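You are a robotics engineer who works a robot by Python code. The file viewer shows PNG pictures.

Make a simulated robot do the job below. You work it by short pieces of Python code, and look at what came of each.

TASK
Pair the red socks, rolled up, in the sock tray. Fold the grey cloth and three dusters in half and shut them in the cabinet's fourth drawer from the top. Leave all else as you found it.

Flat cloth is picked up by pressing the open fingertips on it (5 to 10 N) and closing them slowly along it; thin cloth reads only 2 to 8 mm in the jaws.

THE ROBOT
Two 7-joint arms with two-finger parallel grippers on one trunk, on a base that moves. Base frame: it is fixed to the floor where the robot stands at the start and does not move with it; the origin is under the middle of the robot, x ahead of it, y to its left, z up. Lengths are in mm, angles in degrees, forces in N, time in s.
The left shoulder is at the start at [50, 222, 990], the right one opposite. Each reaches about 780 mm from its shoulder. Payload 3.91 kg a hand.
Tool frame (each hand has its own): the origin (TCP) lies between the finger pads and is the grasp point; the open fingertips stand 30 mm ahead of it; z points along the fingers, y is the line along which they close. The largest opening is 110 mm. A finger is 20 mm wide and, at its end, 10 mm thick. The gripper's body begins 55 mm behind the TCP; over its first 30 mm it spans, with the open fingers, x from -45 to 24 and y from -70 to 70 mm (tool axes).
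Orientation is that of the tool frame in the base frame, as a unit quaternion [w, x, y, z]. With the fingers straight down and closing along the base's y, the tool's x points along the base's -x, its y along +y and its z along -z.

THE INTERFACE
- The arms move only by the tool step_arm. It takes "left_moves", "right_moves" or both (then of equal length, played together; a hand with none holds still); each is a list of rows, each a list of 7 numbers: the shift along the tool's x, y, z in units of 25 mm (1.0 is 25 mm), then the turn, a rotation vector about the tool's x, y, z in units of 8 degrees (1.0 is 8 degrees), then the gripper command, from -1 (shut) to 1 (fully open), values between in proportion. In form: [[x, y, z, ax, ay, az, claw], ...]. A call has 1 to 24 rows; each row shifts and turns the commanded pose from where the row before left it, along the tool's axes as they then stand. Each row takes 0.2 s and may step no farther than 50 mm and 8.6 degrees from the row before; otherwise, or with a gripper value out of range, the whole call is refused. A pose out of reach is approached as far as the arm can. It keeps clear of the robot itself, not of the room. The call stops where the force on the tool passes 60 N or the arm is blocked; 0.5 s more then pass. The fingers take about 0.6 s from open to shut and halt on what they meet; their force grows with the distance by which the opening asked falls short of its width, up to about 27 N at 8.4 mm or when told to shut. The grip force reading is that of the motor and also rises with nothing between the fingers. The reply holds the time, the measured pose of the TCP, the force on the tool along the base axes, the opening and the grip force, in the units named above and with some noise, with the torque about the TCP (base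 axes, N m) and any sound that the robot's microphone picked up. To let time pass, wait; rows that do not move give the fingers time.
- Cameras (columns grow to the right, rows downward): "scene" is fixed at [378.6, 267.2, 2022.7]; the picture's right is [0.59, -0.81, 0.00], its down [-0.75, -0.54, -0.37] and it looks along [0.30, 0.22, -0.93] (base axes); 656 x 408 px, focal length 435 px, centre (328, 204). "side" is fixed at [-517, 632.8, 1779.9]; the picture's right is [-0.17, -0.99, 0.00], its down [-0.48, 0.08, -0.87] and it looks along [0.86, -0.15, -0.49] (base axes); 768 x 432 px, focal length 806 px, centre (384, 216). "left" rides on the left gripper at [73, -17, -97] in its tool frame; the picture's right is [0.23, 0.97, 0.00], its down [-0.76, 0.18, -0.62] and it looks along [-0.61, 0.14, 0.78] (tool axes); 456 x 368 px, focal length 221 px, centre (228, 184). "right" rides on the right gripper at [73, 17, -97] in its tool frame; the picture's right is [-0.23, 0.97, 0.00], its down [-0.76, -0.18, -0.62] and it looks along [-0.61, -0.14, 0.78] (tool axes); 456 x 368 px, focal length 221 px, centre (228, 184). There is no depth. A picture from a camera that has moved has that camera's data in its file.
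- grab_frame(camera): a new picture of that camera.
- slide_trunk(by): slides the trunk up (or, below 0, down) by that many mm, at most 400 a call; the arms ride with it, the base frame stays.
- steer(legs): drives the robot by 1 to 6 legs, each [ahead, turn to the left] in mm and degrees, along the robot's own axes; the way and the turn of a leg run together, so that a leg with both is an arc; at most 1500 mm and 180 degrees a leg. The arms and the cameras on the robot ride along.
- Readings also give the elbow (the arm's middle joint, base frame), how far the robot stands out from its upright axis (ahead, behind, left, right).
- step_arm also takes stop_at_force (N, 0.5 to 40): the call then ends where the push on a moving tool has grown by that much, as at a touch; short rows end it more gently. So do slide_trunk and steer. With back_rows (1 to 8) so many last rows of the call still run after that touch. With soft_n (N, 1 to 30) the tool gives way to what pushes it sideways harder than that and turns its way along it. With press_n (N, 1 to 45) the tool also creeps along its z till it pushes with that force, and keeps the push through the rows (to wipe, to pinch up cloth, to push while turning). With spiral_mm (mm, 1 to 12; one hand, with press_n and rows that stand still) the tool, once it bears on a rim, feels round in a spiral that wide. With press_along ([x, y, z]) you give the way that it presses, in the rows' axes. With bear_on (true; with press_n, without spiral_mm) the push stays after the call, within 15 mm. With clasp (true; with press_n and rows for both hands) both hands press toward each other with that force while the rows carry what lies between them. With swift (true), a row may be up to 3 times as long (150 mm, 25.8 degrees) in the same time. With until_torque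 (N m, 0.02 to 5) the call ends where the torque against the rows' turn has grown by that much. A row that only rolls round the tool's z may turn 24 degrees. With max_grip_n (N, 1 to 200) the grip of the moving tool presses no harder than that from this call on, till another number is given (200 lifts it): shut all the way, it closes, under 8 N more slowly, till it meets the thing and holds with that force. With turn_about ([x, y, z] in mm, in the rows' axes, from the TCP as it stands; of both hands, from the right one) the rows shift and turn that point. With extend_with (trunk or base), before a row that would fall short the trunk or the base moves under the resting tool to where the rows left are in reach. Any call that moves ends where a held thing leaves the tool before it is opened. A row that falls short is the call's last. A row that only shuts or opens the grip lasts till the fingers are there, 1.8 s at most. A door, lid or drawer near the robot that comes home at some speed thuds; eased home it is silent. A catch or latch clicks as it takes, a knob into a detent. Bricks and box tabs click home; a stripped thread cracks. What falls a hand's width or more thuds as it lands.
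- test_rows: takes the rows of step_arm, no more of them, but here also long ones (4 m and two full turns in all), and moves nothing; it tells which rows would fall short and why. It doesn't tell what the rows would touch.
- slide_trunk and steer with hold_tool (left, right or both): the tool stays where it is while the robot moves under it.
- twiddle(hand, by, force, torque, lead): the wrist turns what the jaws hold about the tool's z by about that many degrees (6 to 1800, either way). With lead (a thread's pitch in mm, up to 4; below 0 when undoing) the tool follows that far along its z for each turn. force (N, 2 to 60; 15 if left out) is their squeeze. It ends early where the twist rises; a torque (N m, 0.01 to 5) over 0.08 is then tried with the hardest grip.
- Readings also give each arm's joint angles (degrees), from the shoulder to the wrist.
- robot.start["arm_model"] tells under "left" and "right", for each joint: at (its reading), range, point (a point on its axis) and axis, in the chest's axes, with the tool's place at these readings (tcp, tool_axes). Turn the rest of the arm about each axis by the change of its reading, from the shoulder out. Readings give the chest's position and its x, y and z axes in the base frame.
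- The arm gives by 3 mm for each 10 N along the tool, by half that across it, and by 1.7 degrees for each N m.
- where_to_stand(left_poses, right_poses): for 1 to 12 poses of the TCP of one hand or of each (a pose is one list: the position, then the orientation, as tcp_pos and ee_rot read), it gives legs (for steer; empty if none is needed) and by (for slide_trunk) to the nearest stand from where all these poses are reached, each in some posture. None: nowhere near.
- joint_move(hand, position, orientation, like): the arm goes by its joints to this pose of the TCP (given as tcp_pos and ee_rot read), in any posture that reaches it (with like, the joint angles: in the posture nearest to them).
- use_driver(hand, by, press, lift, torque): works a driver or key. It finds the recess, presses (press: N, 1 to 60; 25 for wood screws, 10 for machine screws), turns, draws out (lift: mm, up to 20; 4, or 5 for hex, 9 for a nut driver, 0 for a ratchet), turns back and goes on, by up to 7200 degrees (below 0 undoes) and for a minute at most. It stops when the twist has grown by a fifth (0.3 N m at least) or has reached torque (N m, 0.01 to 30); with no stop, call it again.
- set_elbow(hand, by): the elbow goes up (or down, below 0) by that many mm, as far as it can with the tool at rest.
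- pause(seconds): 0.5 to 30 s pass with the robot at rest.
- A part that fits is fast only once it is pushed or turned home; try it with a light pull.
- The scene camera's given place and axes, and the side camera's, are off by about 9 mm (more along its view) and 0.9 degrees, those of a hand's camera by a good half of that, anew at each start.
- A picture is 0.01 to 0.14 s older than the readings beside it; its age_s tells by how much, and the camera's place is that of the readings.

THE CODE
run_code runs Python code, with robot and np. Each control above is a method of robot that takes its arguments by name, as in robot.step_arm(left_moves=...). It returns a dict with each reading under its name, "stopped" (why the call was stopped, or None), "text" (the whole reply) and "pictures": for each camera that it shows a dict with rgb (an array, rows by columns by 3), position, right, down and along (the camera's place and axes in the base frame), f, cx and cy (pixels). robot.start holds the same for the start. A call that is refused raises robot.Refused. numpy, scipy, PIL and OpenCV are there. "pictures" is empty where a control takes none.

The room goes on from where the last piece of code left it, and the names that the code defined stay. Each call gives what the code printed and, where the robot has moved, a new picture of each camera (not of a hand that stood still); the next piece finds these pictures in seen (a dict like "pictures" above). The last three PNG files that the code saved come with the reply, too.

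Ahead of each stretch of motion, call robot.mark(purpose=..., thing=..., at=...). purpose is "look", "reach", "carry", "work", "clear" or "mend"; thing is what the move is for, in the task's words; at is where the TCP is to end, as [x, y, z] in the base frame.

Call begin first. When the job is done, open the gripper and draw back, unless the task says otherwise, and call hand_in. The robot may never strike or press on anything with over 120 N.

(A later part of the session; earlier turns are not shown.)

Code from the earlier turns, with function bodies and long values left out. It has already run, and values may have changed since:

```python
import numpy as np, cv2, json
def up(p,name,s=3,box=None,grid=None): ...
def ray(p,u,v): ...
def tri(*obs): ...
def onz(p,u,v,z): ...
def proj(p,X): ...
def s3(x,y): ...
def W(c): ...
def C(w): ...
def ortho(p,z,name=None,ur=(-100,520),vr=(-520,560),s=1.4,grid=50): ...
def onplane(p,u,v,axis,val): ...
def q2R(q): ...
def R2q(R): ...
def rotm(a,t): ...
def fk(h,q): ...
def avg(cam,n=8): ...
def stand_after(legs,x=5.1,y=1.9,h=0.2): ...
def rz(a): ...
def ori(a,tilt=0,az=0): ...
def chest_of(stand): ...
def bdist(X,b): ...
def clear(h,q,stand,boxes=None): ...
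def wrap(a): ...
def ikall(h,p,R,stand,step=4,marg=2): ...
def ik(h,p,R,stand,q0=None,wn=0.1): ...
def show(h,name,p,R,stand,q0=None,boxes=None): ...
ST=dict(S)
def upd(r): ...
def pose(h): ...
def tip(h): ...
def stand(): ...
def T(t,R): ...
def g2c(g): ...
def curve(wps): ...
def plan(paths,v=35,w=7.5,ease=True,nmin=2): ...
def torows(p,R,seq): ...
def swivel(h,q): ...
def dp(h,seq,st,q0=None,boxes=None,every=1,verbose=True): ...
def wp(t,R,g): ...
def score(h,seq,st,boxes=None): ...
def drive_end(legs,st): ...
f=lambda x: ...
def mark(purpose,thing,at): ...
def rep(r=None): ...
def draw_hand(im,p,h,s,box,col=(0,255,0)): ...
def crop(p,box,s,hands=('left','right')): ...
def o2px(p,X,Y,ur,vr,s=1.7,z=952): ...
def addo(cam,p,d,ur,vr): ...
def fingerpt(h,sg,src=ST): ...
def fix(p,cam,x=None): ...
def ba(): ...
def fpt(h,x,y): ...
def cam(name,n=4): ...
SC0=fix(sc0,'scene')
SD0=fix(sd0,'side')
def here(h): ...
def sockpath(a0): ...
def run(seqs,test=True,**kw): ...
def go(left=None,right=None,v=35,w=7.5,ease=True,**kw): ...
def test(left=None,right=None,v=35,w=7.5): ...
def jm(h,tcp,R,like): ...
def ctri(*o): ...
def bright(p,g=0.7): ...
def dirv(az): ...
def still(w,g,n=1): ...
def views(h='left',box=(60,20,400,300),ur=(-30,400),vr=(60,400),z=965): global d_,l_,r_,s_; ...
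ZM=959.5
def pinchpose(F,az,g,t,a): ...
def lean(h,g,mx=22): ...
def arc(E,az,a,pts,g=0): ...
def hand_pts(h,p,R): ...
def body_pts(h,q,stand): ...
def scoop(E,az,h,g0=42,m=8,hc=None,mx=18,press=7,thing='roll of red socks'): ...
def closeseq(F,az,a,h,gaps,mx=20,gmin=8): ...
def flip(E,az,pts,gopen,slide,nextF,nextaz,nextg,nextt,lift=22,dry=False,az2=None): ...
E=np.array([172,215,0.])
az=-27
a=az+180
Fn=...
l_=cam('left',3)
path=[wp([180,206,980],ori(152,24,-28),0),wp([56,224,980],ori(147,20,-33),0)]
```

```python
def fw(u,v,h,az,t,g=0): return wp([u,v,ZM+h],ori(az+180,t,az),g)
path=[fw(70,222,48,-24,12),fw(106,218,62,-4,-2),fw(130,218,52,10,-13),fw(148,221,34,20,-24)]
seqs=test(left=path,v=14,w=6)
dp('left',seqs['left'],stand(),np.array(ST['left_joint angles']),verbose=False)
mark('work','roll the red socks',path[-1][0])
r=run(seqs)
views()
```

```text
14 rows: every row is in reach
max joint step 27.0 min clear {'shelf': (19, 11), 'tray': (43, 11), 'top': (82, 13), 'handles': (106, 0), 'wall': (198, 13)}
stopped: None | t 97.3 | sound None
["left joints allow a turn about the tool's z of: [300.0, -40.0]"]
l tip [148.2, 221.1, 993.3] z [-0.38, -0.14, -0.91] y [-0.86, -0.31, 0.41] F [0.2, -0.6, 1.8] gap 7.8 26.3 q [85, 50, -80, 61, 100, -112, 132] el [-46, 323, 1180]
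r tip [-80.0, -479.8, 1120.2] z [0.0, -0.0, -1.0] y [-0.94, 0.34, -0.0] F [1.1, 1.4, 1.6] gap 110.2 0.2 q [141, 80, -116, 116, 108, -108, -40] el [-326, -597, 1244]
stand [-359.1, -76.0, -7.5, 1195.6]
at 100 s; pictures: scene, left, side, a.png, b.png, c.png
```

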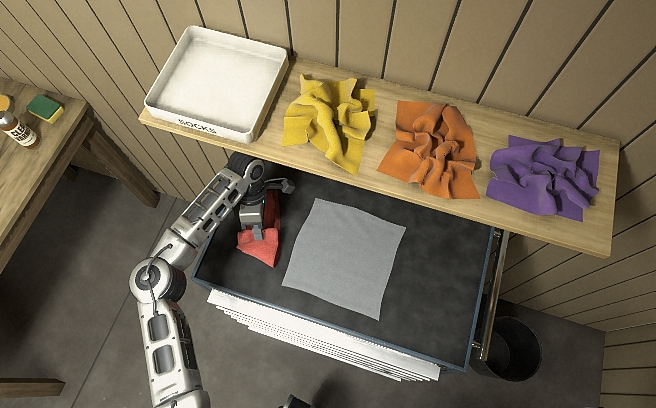

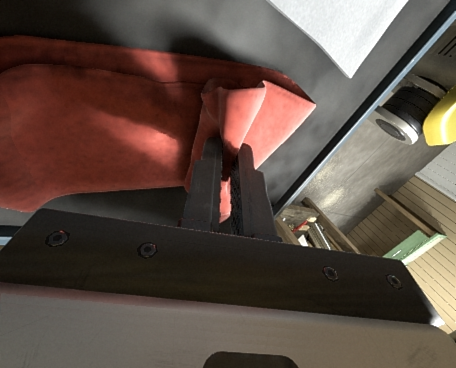

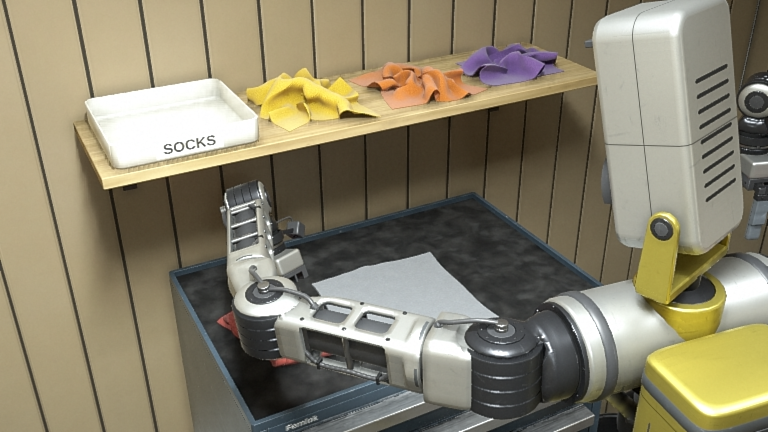

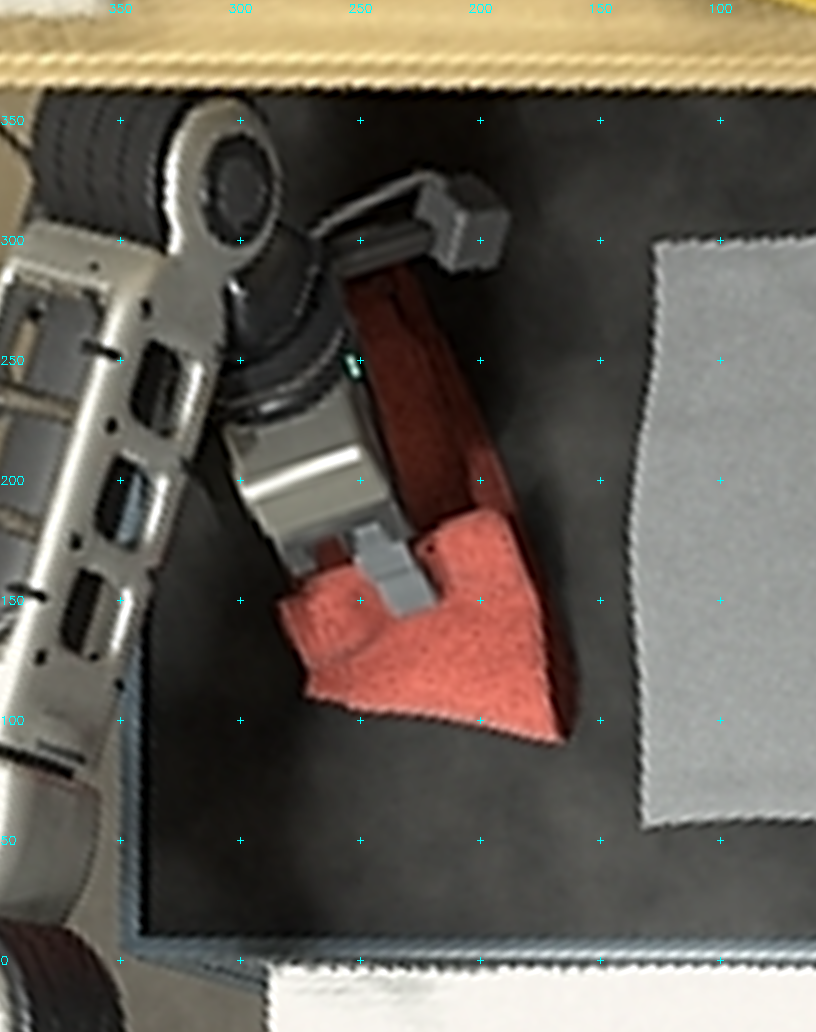

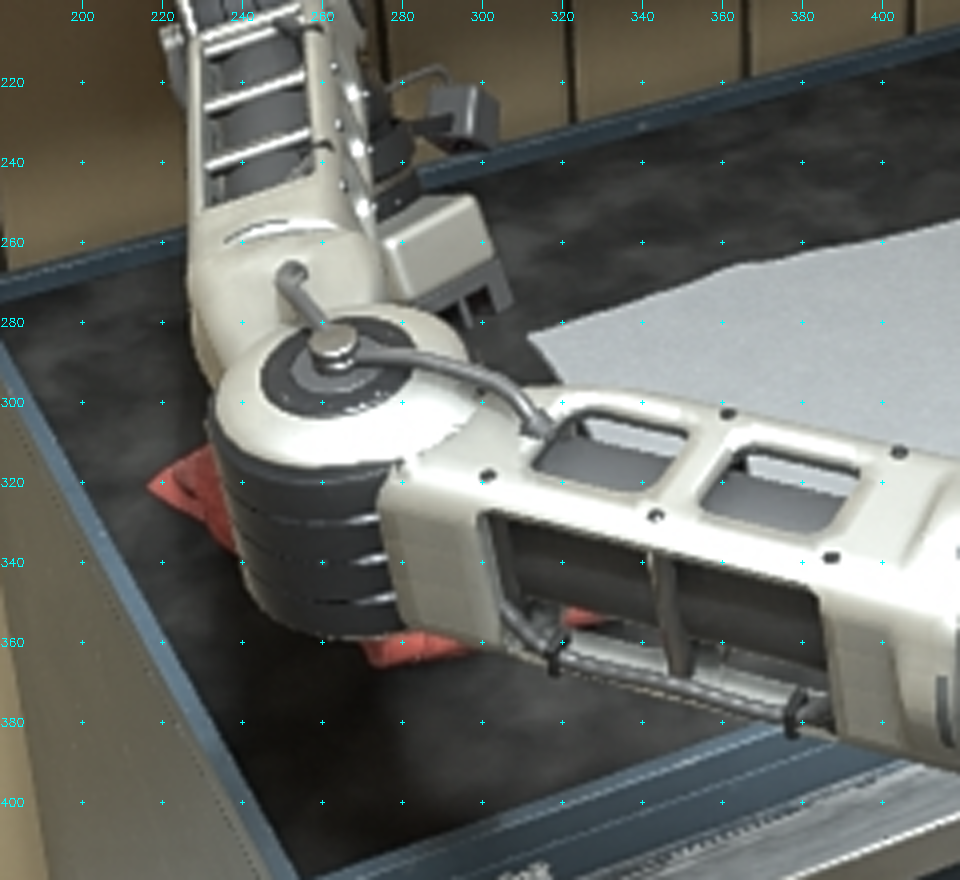

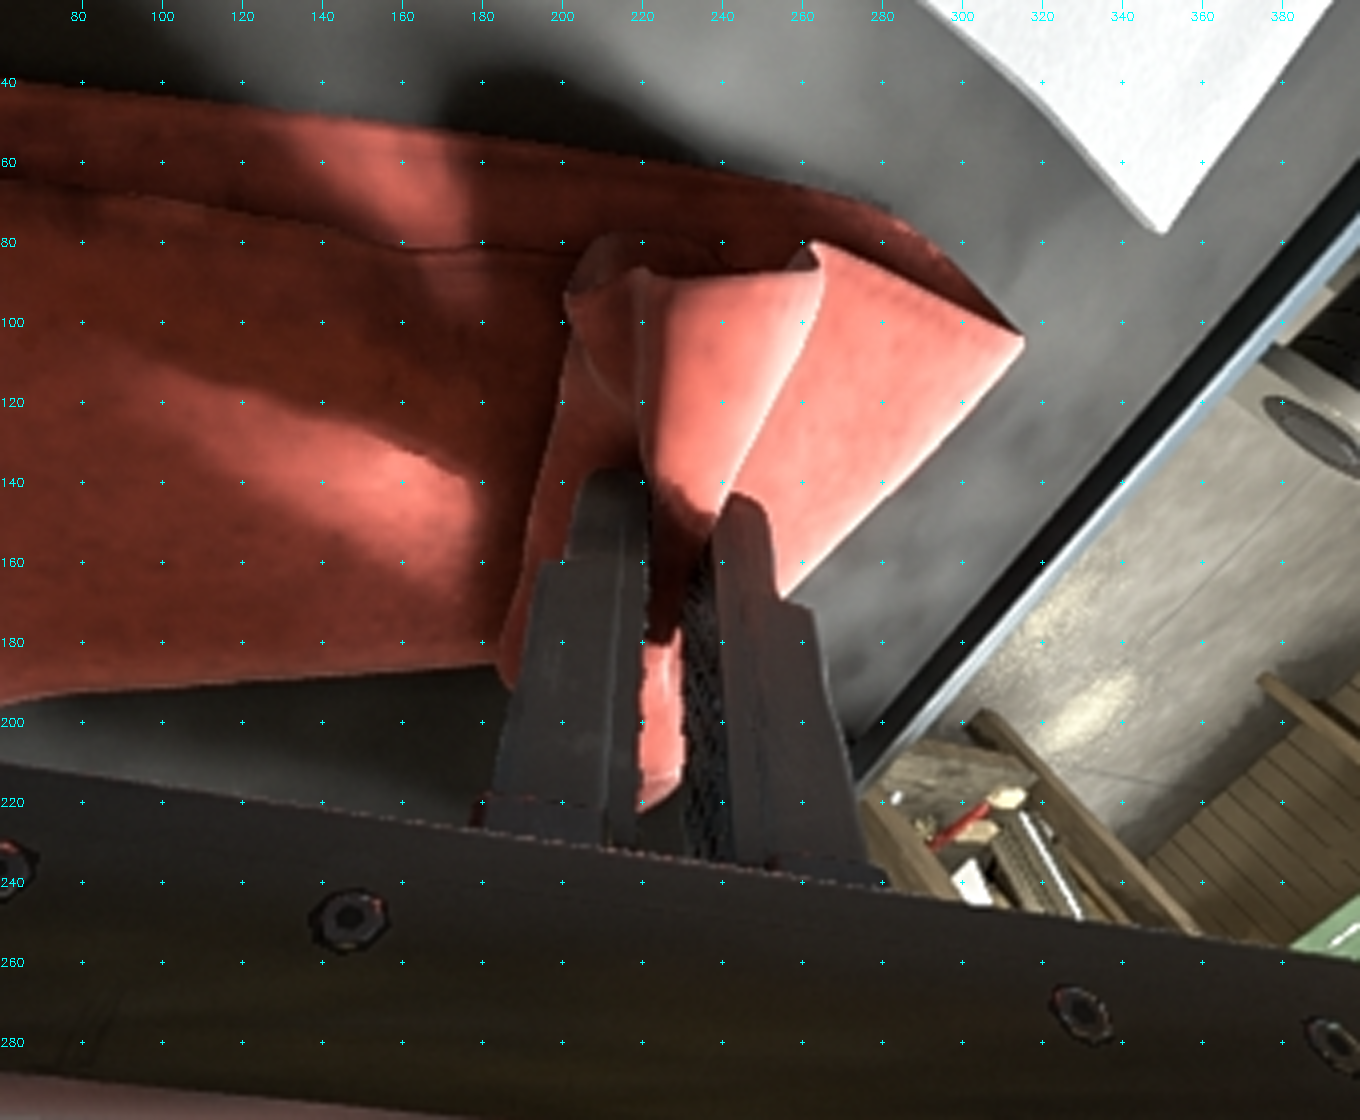

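```python
print(C(onz(l_,207,78,968)).round(),C(onz(l_,184,186,968)).round(),C(onz(l_,315,105,963)).round(),C(onz(l_,255,168,966)).round())
p0=fw(153,223,31,20,-24)
E4=np.array([104,222,0.]);az4=8;F4=E4+dirv(az4)*40+[0,0,ZM+20]
pre=pinchpose(F4+[0,0,34],az4,48,18,az4+180)
seq=plan({'left':[here('left'),p0]},v=12,ease=False,nmin=1)['left']+still(p0,25)+plan({'left':[(p0[0],p0[1],25),fw(180,233,31,20,-17,25),fw(172,231,45,18,3,32),pre]},v=14,w=6)['left']
dp('left',seq,stand(),np.array(ST['left_joint angles']),verbose=False)
mark('work','roll the red socks',pre[0])
r=run({'left':seq})
views()
```

```text
[172. 190. 968.] [147. 273. 968.] [ 70. 166. 963.] [ 88. 238. 966.]
max joint step 9.0 min clear {'shelf': (17, 5), 'tray': (41, 5), 'top': (79, 0), 'handles': (129, 12), 'wall': (185, 3)}
stopped: None | t 103.0 | sound None
["left joints allow a turn about the tool's z of: [310.0, -20.0]"]
l tip [121.4, 224.6, 1005.8] z [0.31, 0.04, -0.95] y [-0.94, -0.13, -0.31] F [0.3, 2.3, 2.3] gap 46.9 0.1 q [88, 77, -82, 116, 77, -84, 145] el [-158, 409, 1190]
r tip [-80.0, -479.8, 1120.2] z [0.0, -0.0, -1.0] y [-0.94, 0.34, -0.0] F [0.5, 1.4, 1.0] gap 110.2 0.1 q [141, 80, -116, 116, 109, -108, -40] el [-325, -597, 1242]
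stand [-359.1, -76.0, -7.5, 1191.3]
at 103 s; pictures: scene, left, side, a.png, b.png, c.png
```

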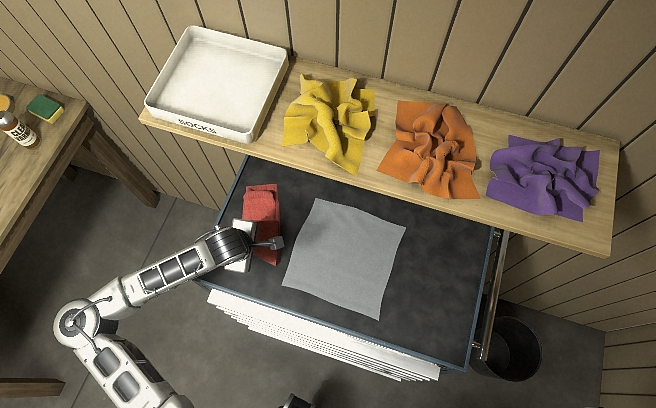

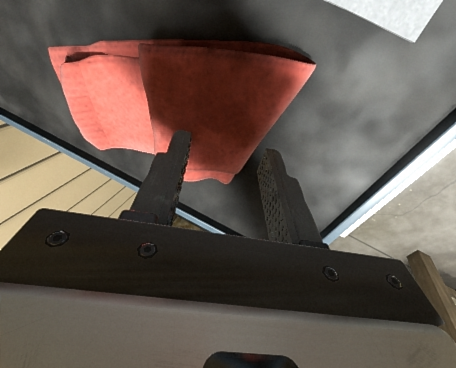

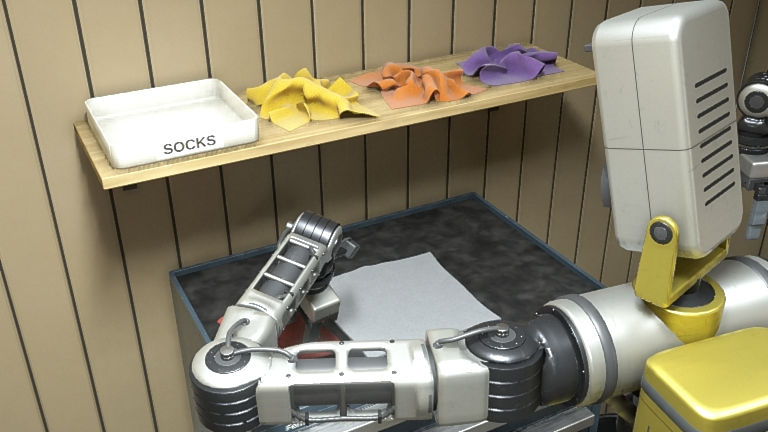

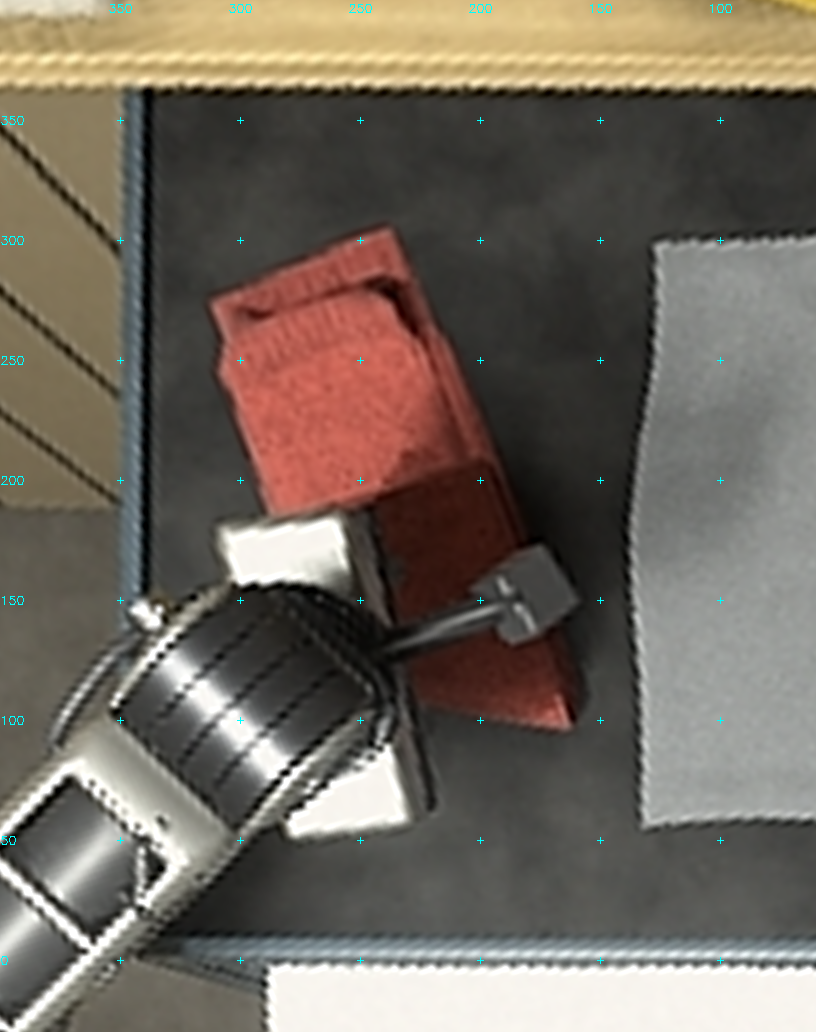

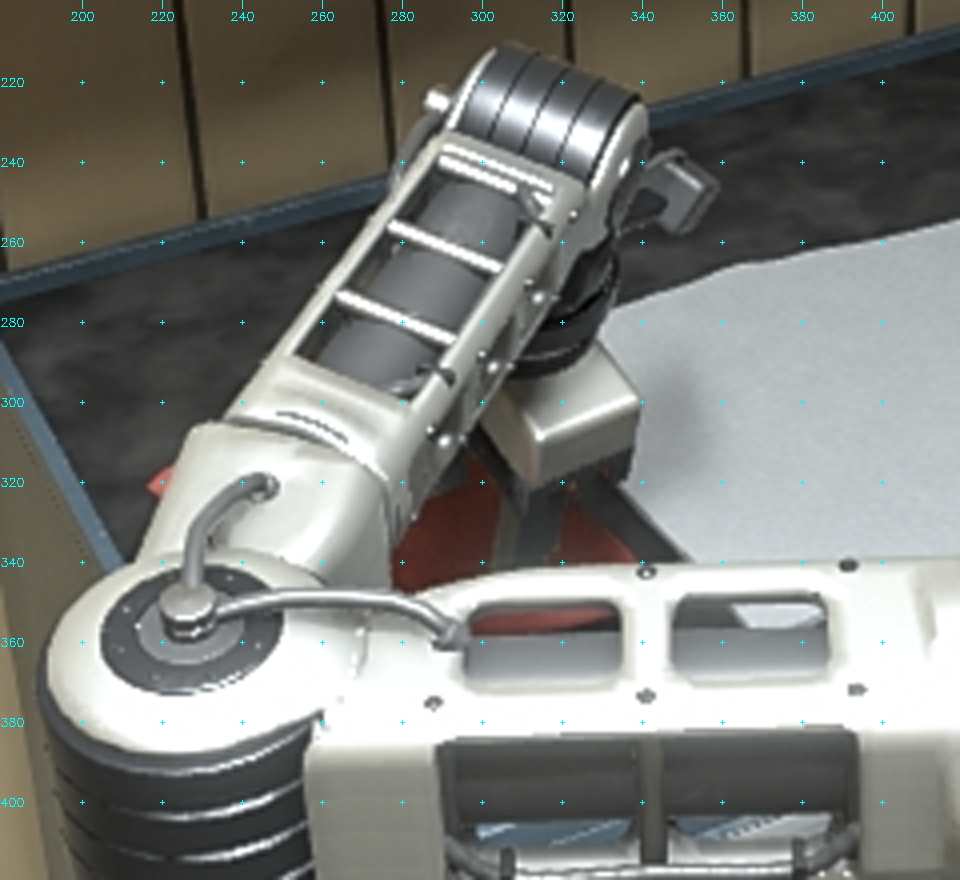

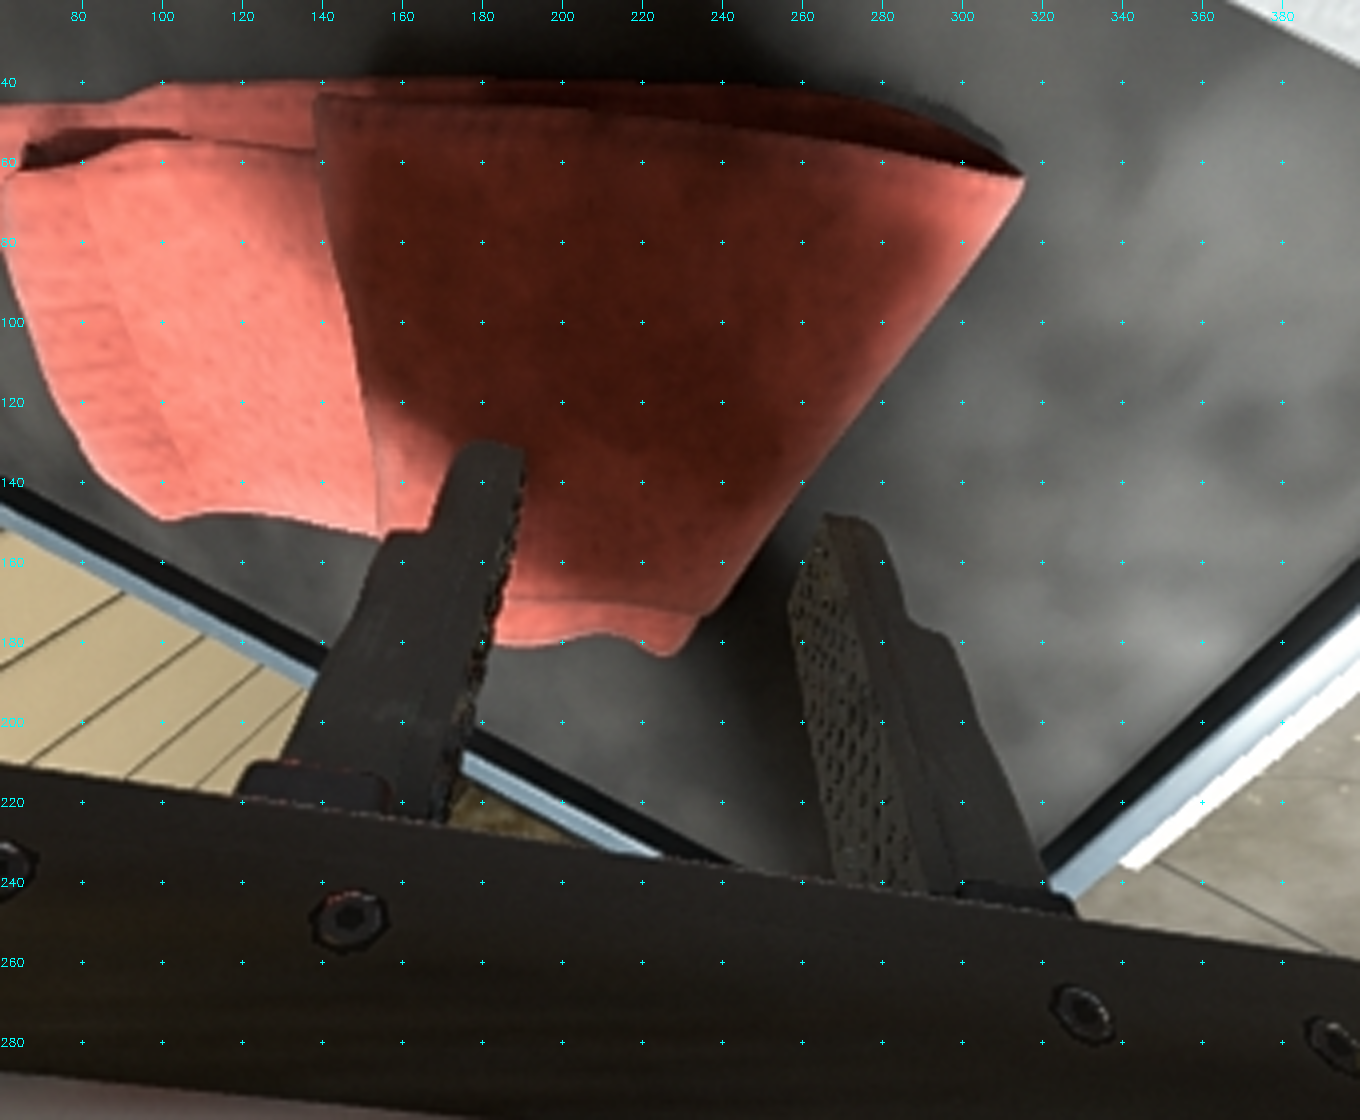

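```python
for n,(u,v,z) in dict(RR=(315,64,964),RM=(275,118,965),RL=(239,172,966),FR=(139,44,975),FL=(155,153,978)).items(): print(n,C(onz(l_,u,v,z)).round(1))
E=np.array([101,189,0.]);az=12;a=az+180
Fn=scoop(E,az,14,g0=45,m=10,mx=20)
if ST['left_wrist_force'][2]<4.5:
    r=robot.step_arm(left_moves=[[0,0,0,0,0,0,g2c(45)]]*3,press_n=7);rep(r);p,R=pose('left');Fn=tip('left')-R[:,1]*45/2
l_=cam('left',3);up(l_,'c.png',4,(60,20,400,300),20)
```

```text
RR [ 97.2 163.  964. ]
RM [103.1 204.1 965. ]
RL [108.4 261.3 966. ]
FR [211.9 198.  975. ]
FL [184.2 277.1 978. ]
stopped: None | t 104.6 | sound None
["left joints allow a turn about the tool's z of: [330.0, -10.0]"]
l tip [113.8, 191.5, 969.6] z [0.25, 0.05, -0.97] y [-0.94, -0.21, -0.25] F [-0.9, -1.3, 3.8] gap 43.9 0.1 q [83, 72, -84, 116, 75, -84, 155] el [-133, 397, 1180]
r tip [-79.9, -479.8, 1120.2] z [0.0, -0.0, -1.0] y [-0.94, 0.34, -0.0] F [0.2, 1.4, 1.0] gap 110.2 0.1 q [141, 80, -116, 116, 109, -108, -40] el [-325, -597, 1242]
stand [-359.1, -76.0, -7.5, 1191.3]
stopped: None | t 105.4 | sound None
["left joints allow a turn about the tool's z of: [330.0, -10.0]"]
l tip [114.0, 191.7, 968.2] z [0.25, 0.05, -0.97] y [-0.94, -0.21, -0.25] F [-2.8, -1.2, 5.5] gap 44.2 0.5 q [83, 71, -84, 116, 74, -84, 155] el [-132, 396, 1180]
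r tip [-80.0, -479.8, 1120.2] z [0.01, -0.0, -1.0] y [-0.94, 0.34, -0.01] F [0.2, 1.3, 1.1] gap 110.2 0.0 q [141, 80, -116, 116, 109, -108, -40] el [-325, -597, 1242]
stand [-359.3, -76.0, -7.5, 1191.3]
front edge [135.3 196.3 973.9] moment [0.11, -0.19, 0.19]
at 105 s; pictures: scene, left, side, c.png
```

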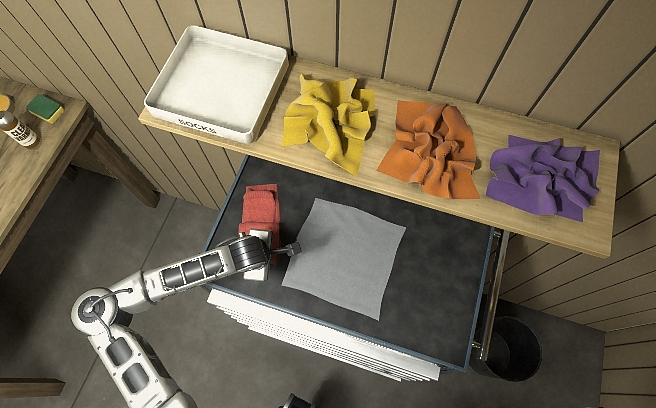

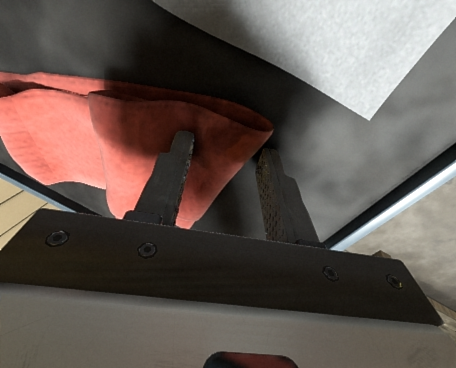

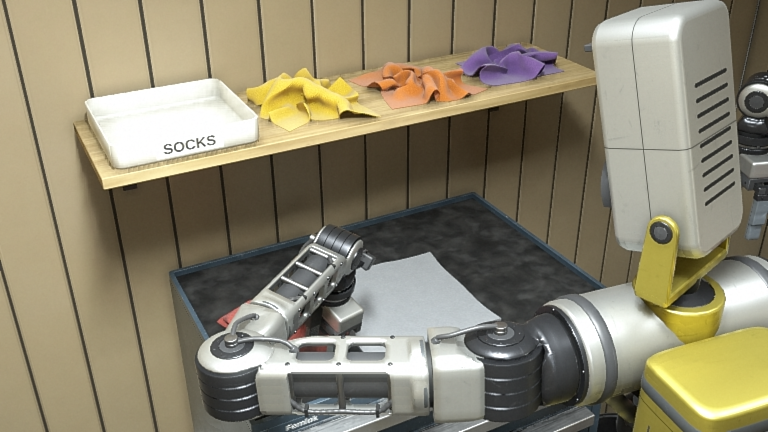

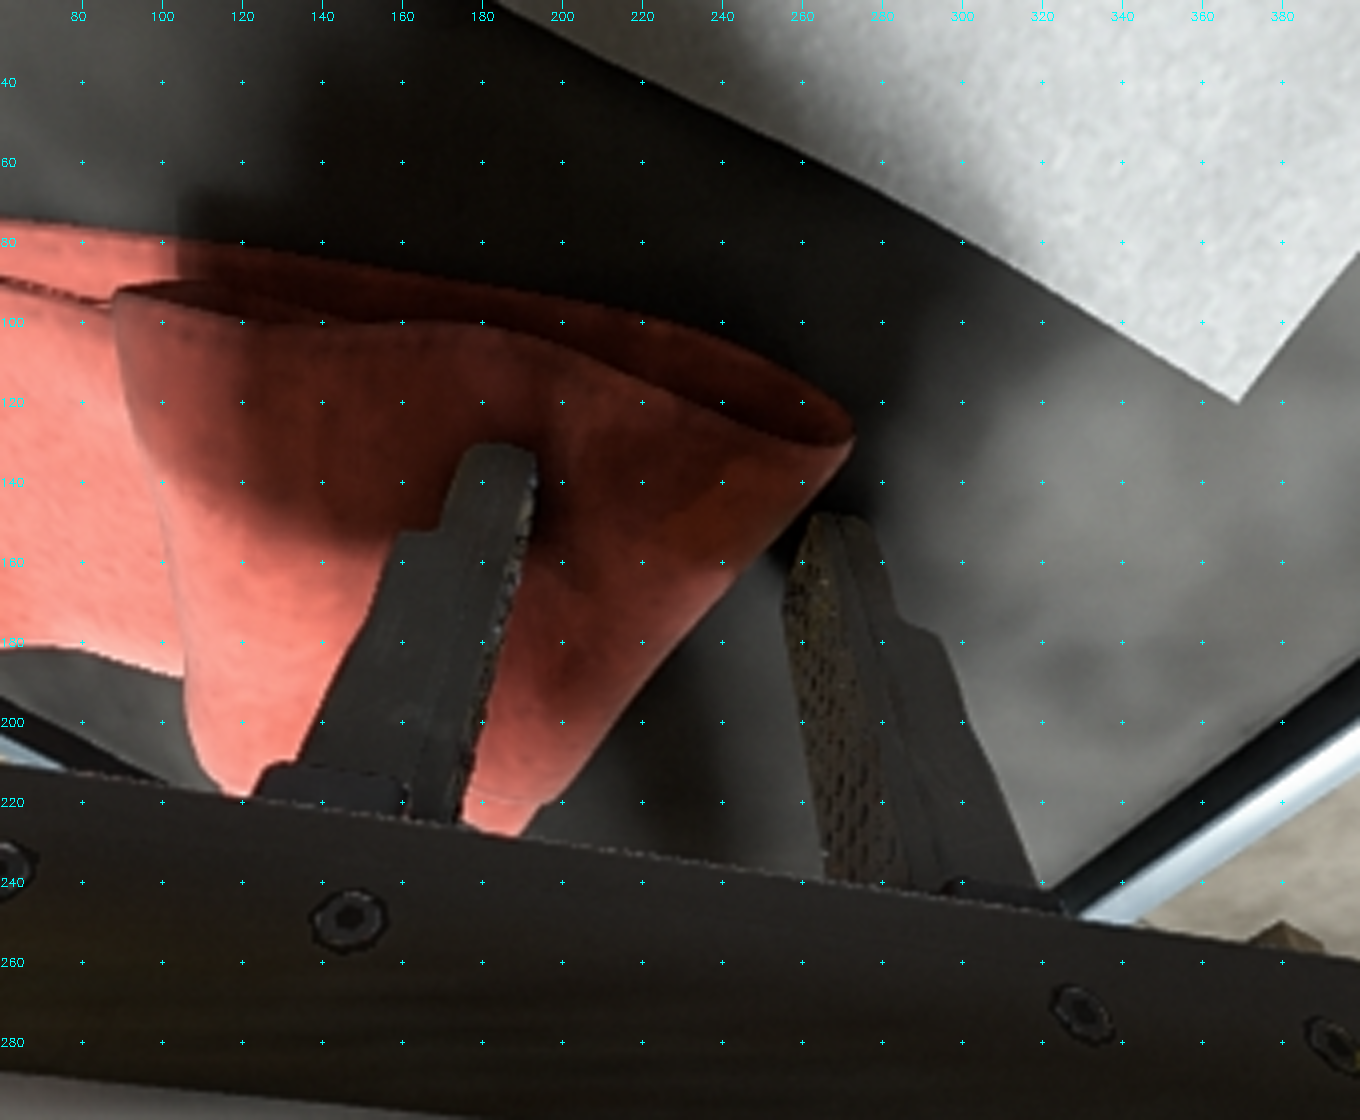

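```python
mark('work','roll the red socks',pose('left')[0])
r=run({'left':closeseq(Fn,az,a,14,[40,35,30,25,20,14,0,0],22,11)},press_n=7)
path=[fw(138,198,32,15,6),fw(152,203,42,18,-10),fw(167,209,36,20,-22)]
seqs=test(left=path,v=12,w=6)
dp('left',seqs['left'],stand(),np.array(ST['left_joint angles']),verbose=False)
mark('work','roll the red socks',path[-1][0])
r=run(seqs)
views()
```

```text
stopped: None | t 107.3 | sound None
["left joints allow a turn about the tool's z of: [330.0, -10.0]"]
l tip [130.9, 195.3, 969.6] z [0.36, 0.08, -0.93] y [-0.91, -0.19, -0.37] F [-2.4, -1.0, 5.2] gap 8.5 13.0 q [82, 72, -84, 118, 67, -81, 157] el [-135, 398, 1178]
r tip [-80.1, -479.9, 1120.1] z [0.01, -0.0, -1.0] y [-0.94, 0.34, -0.01] F [0.3, 1.5, 0.9] gap 110.2 0.0 q [141, 80, -116, 116, 109, -108, -40] el [-325, -597, 1242]
stand [-359.3, -76.1, -7.5, 1191.3]
9 rows: every row is in reach
max joint step 10.0 min clear {'shelf': (17, 6), 'tray': (41, 6), 'top': (73, 0), 'handles': (100, 0), 'wall': (185, 8)}
stopped: None | t 109.9 | sound None
["left joints allow a turn about the tool's z of: [300.0, -40.0]"]
l tip [167.5, 208.4, 994.3] z [-0.35, -0.13, -0.93] y [-0.87, -0.31, 0.37] F [-0.5, -0.9, 1.6] gap 7.8 11.0 q [86, 46, -81, 57, 99, -111, 131] el [-35, 307, 1180]
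r tip [-79.8, -479.7, 1120.2] z [0.0, -0.0, -1.0] y [-0.94, 0.34, -0.0] F [-0.2, 1.7, 0.8] gap 110.2 0.0 q [141, 80, -116, 116, 109, -108, -40] el [-325, -597, 1242]
stand [-359.0, -75.9, -7.5, 1191.3]
at 111 s; pictures: scene, left, side, a.png, b.png, c.png
```

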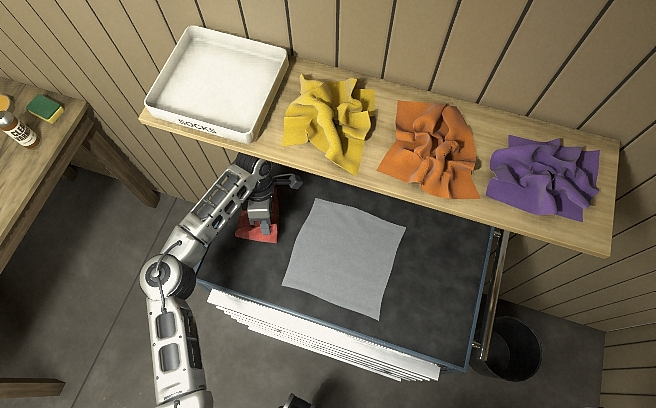

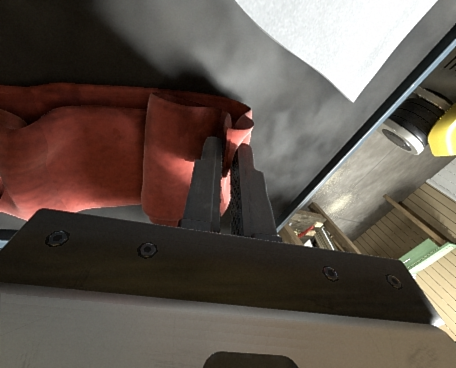

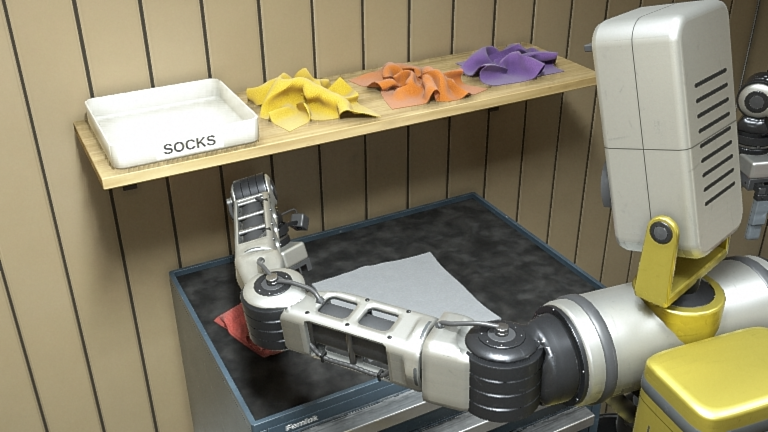

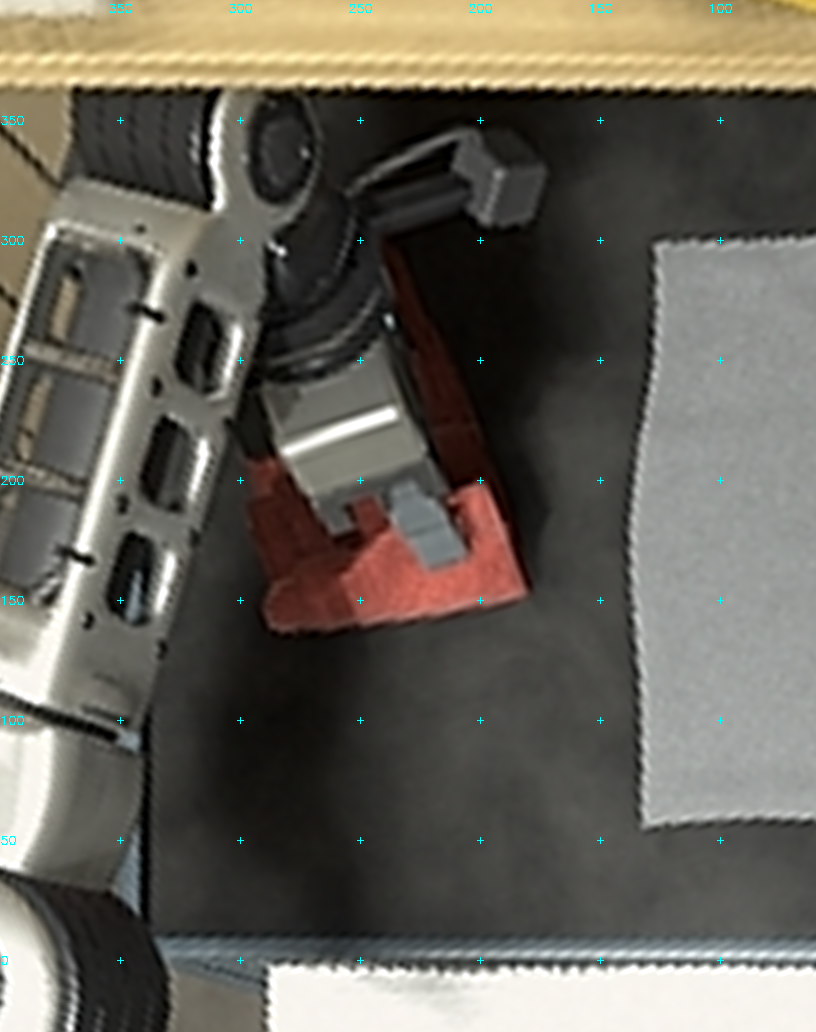

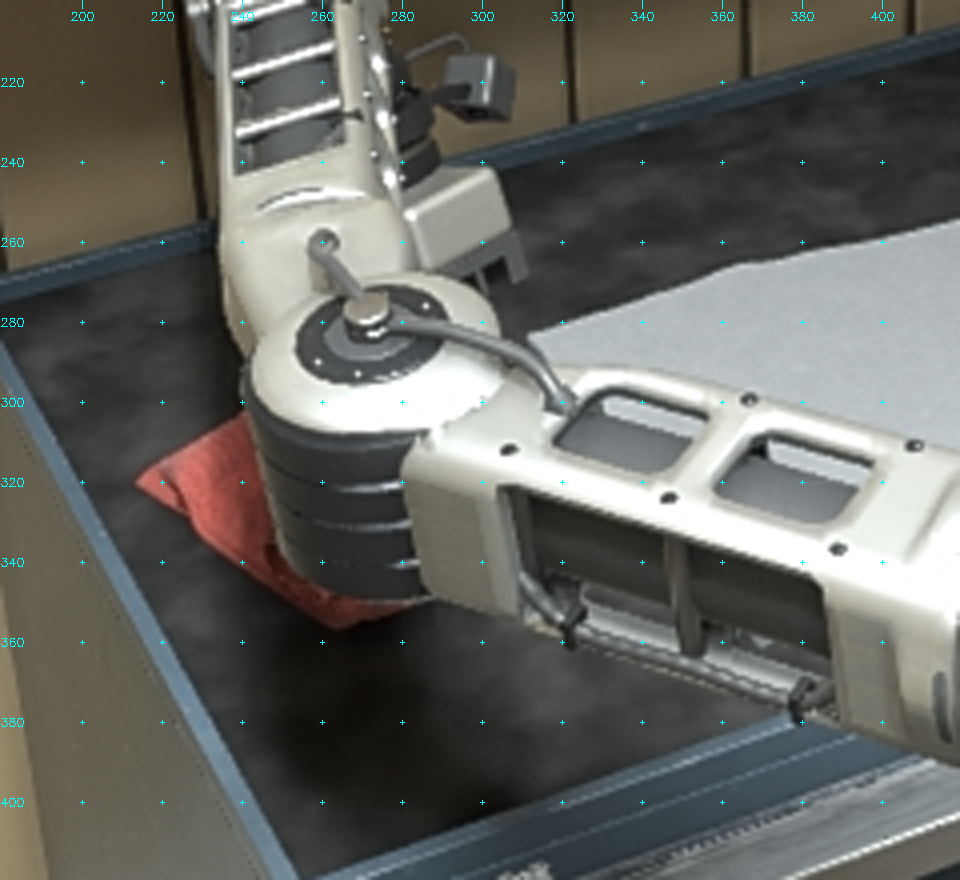

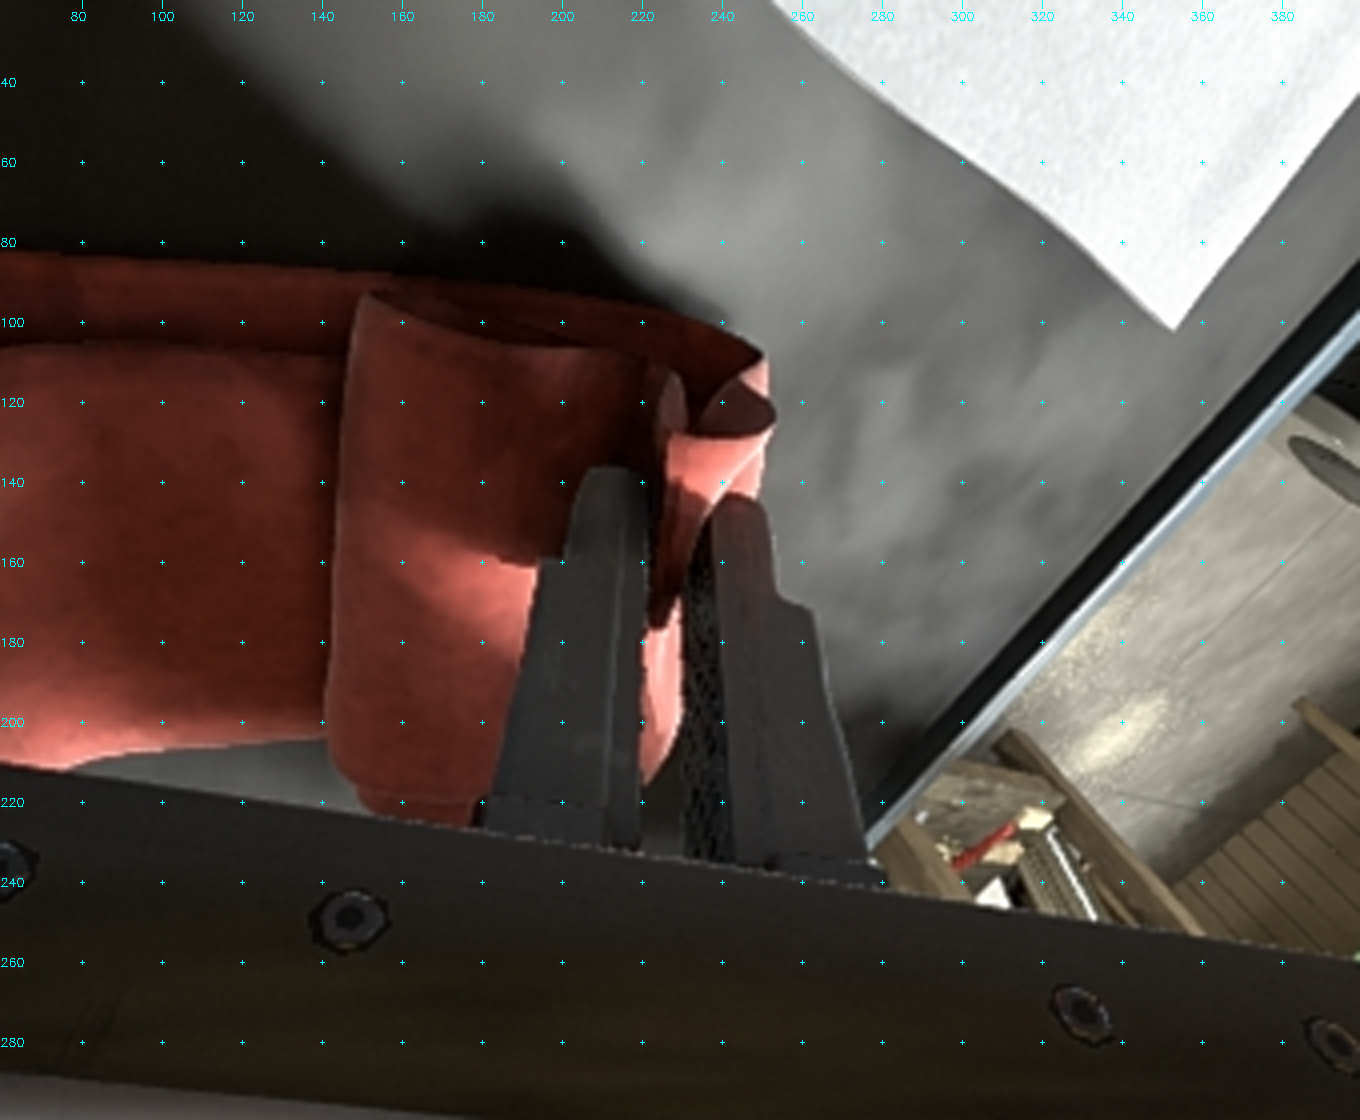

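```python
p0=here('left')
E5=np.array([143,234,0.]);az5=11;F5=E5+dirv(az5)*40+[0,0,ZM+22]
pre=pinchpose(F5+[0,0,34],az5,50,19,az5+180)
seq=still(p0,24)+plan({'left':[(p0[0],p0[1],24),fw(192,217,33,20,-16,24),fw(184,221,45,18,5,32),pre]},v=14,w=6)['left']
dp('left',seq,stand(),np.array(ST['left_joint angles']),verbose=False)
mark('work','roll the red socks',pre[0])
r=run({'left':seq})
views()
up(SC0,'a.png',6,(130,10,310,160),10);up(SD0,'b.png',6,(70,65,280,185),10)
```

```text
max joint step 8.0 min clear {'shelf': (14, 4), 'tray': (37, 4), 'top': (86, 0), 'handles': (139, 10), 'wall': (177, 2)}
stopped: None | t 114.0 | sound None
["left joints allow a turn about the tool's z of: [310.0, -30.0]"]
l tip [158.6, 237.8, 1007.7] z [0.32, 0.06, -0.95] y [-0.93, -0.18, -0.33] F [-0.5, -0.3, 2.5] gap 51.0 0.0 q [87, 73, -82, 107, 76, -84, 143] el [-139, 401, 1188]
r tip [-79.9, -479.8, 1120.1] z [0.0, -0.0, -1.0] y [-0.94, 0.34, -0.0] F [0.1, 1.5, 0.6] gap 110.2 0.0 q [141, 80, -116, 116, 109, -109, -40] el [-325, -596, 1242]
stand [-359.0, -76.0, -7.5, 1190.8]
at 114 s; pictures: scene, left, side, c.png, a.png, b.png
```

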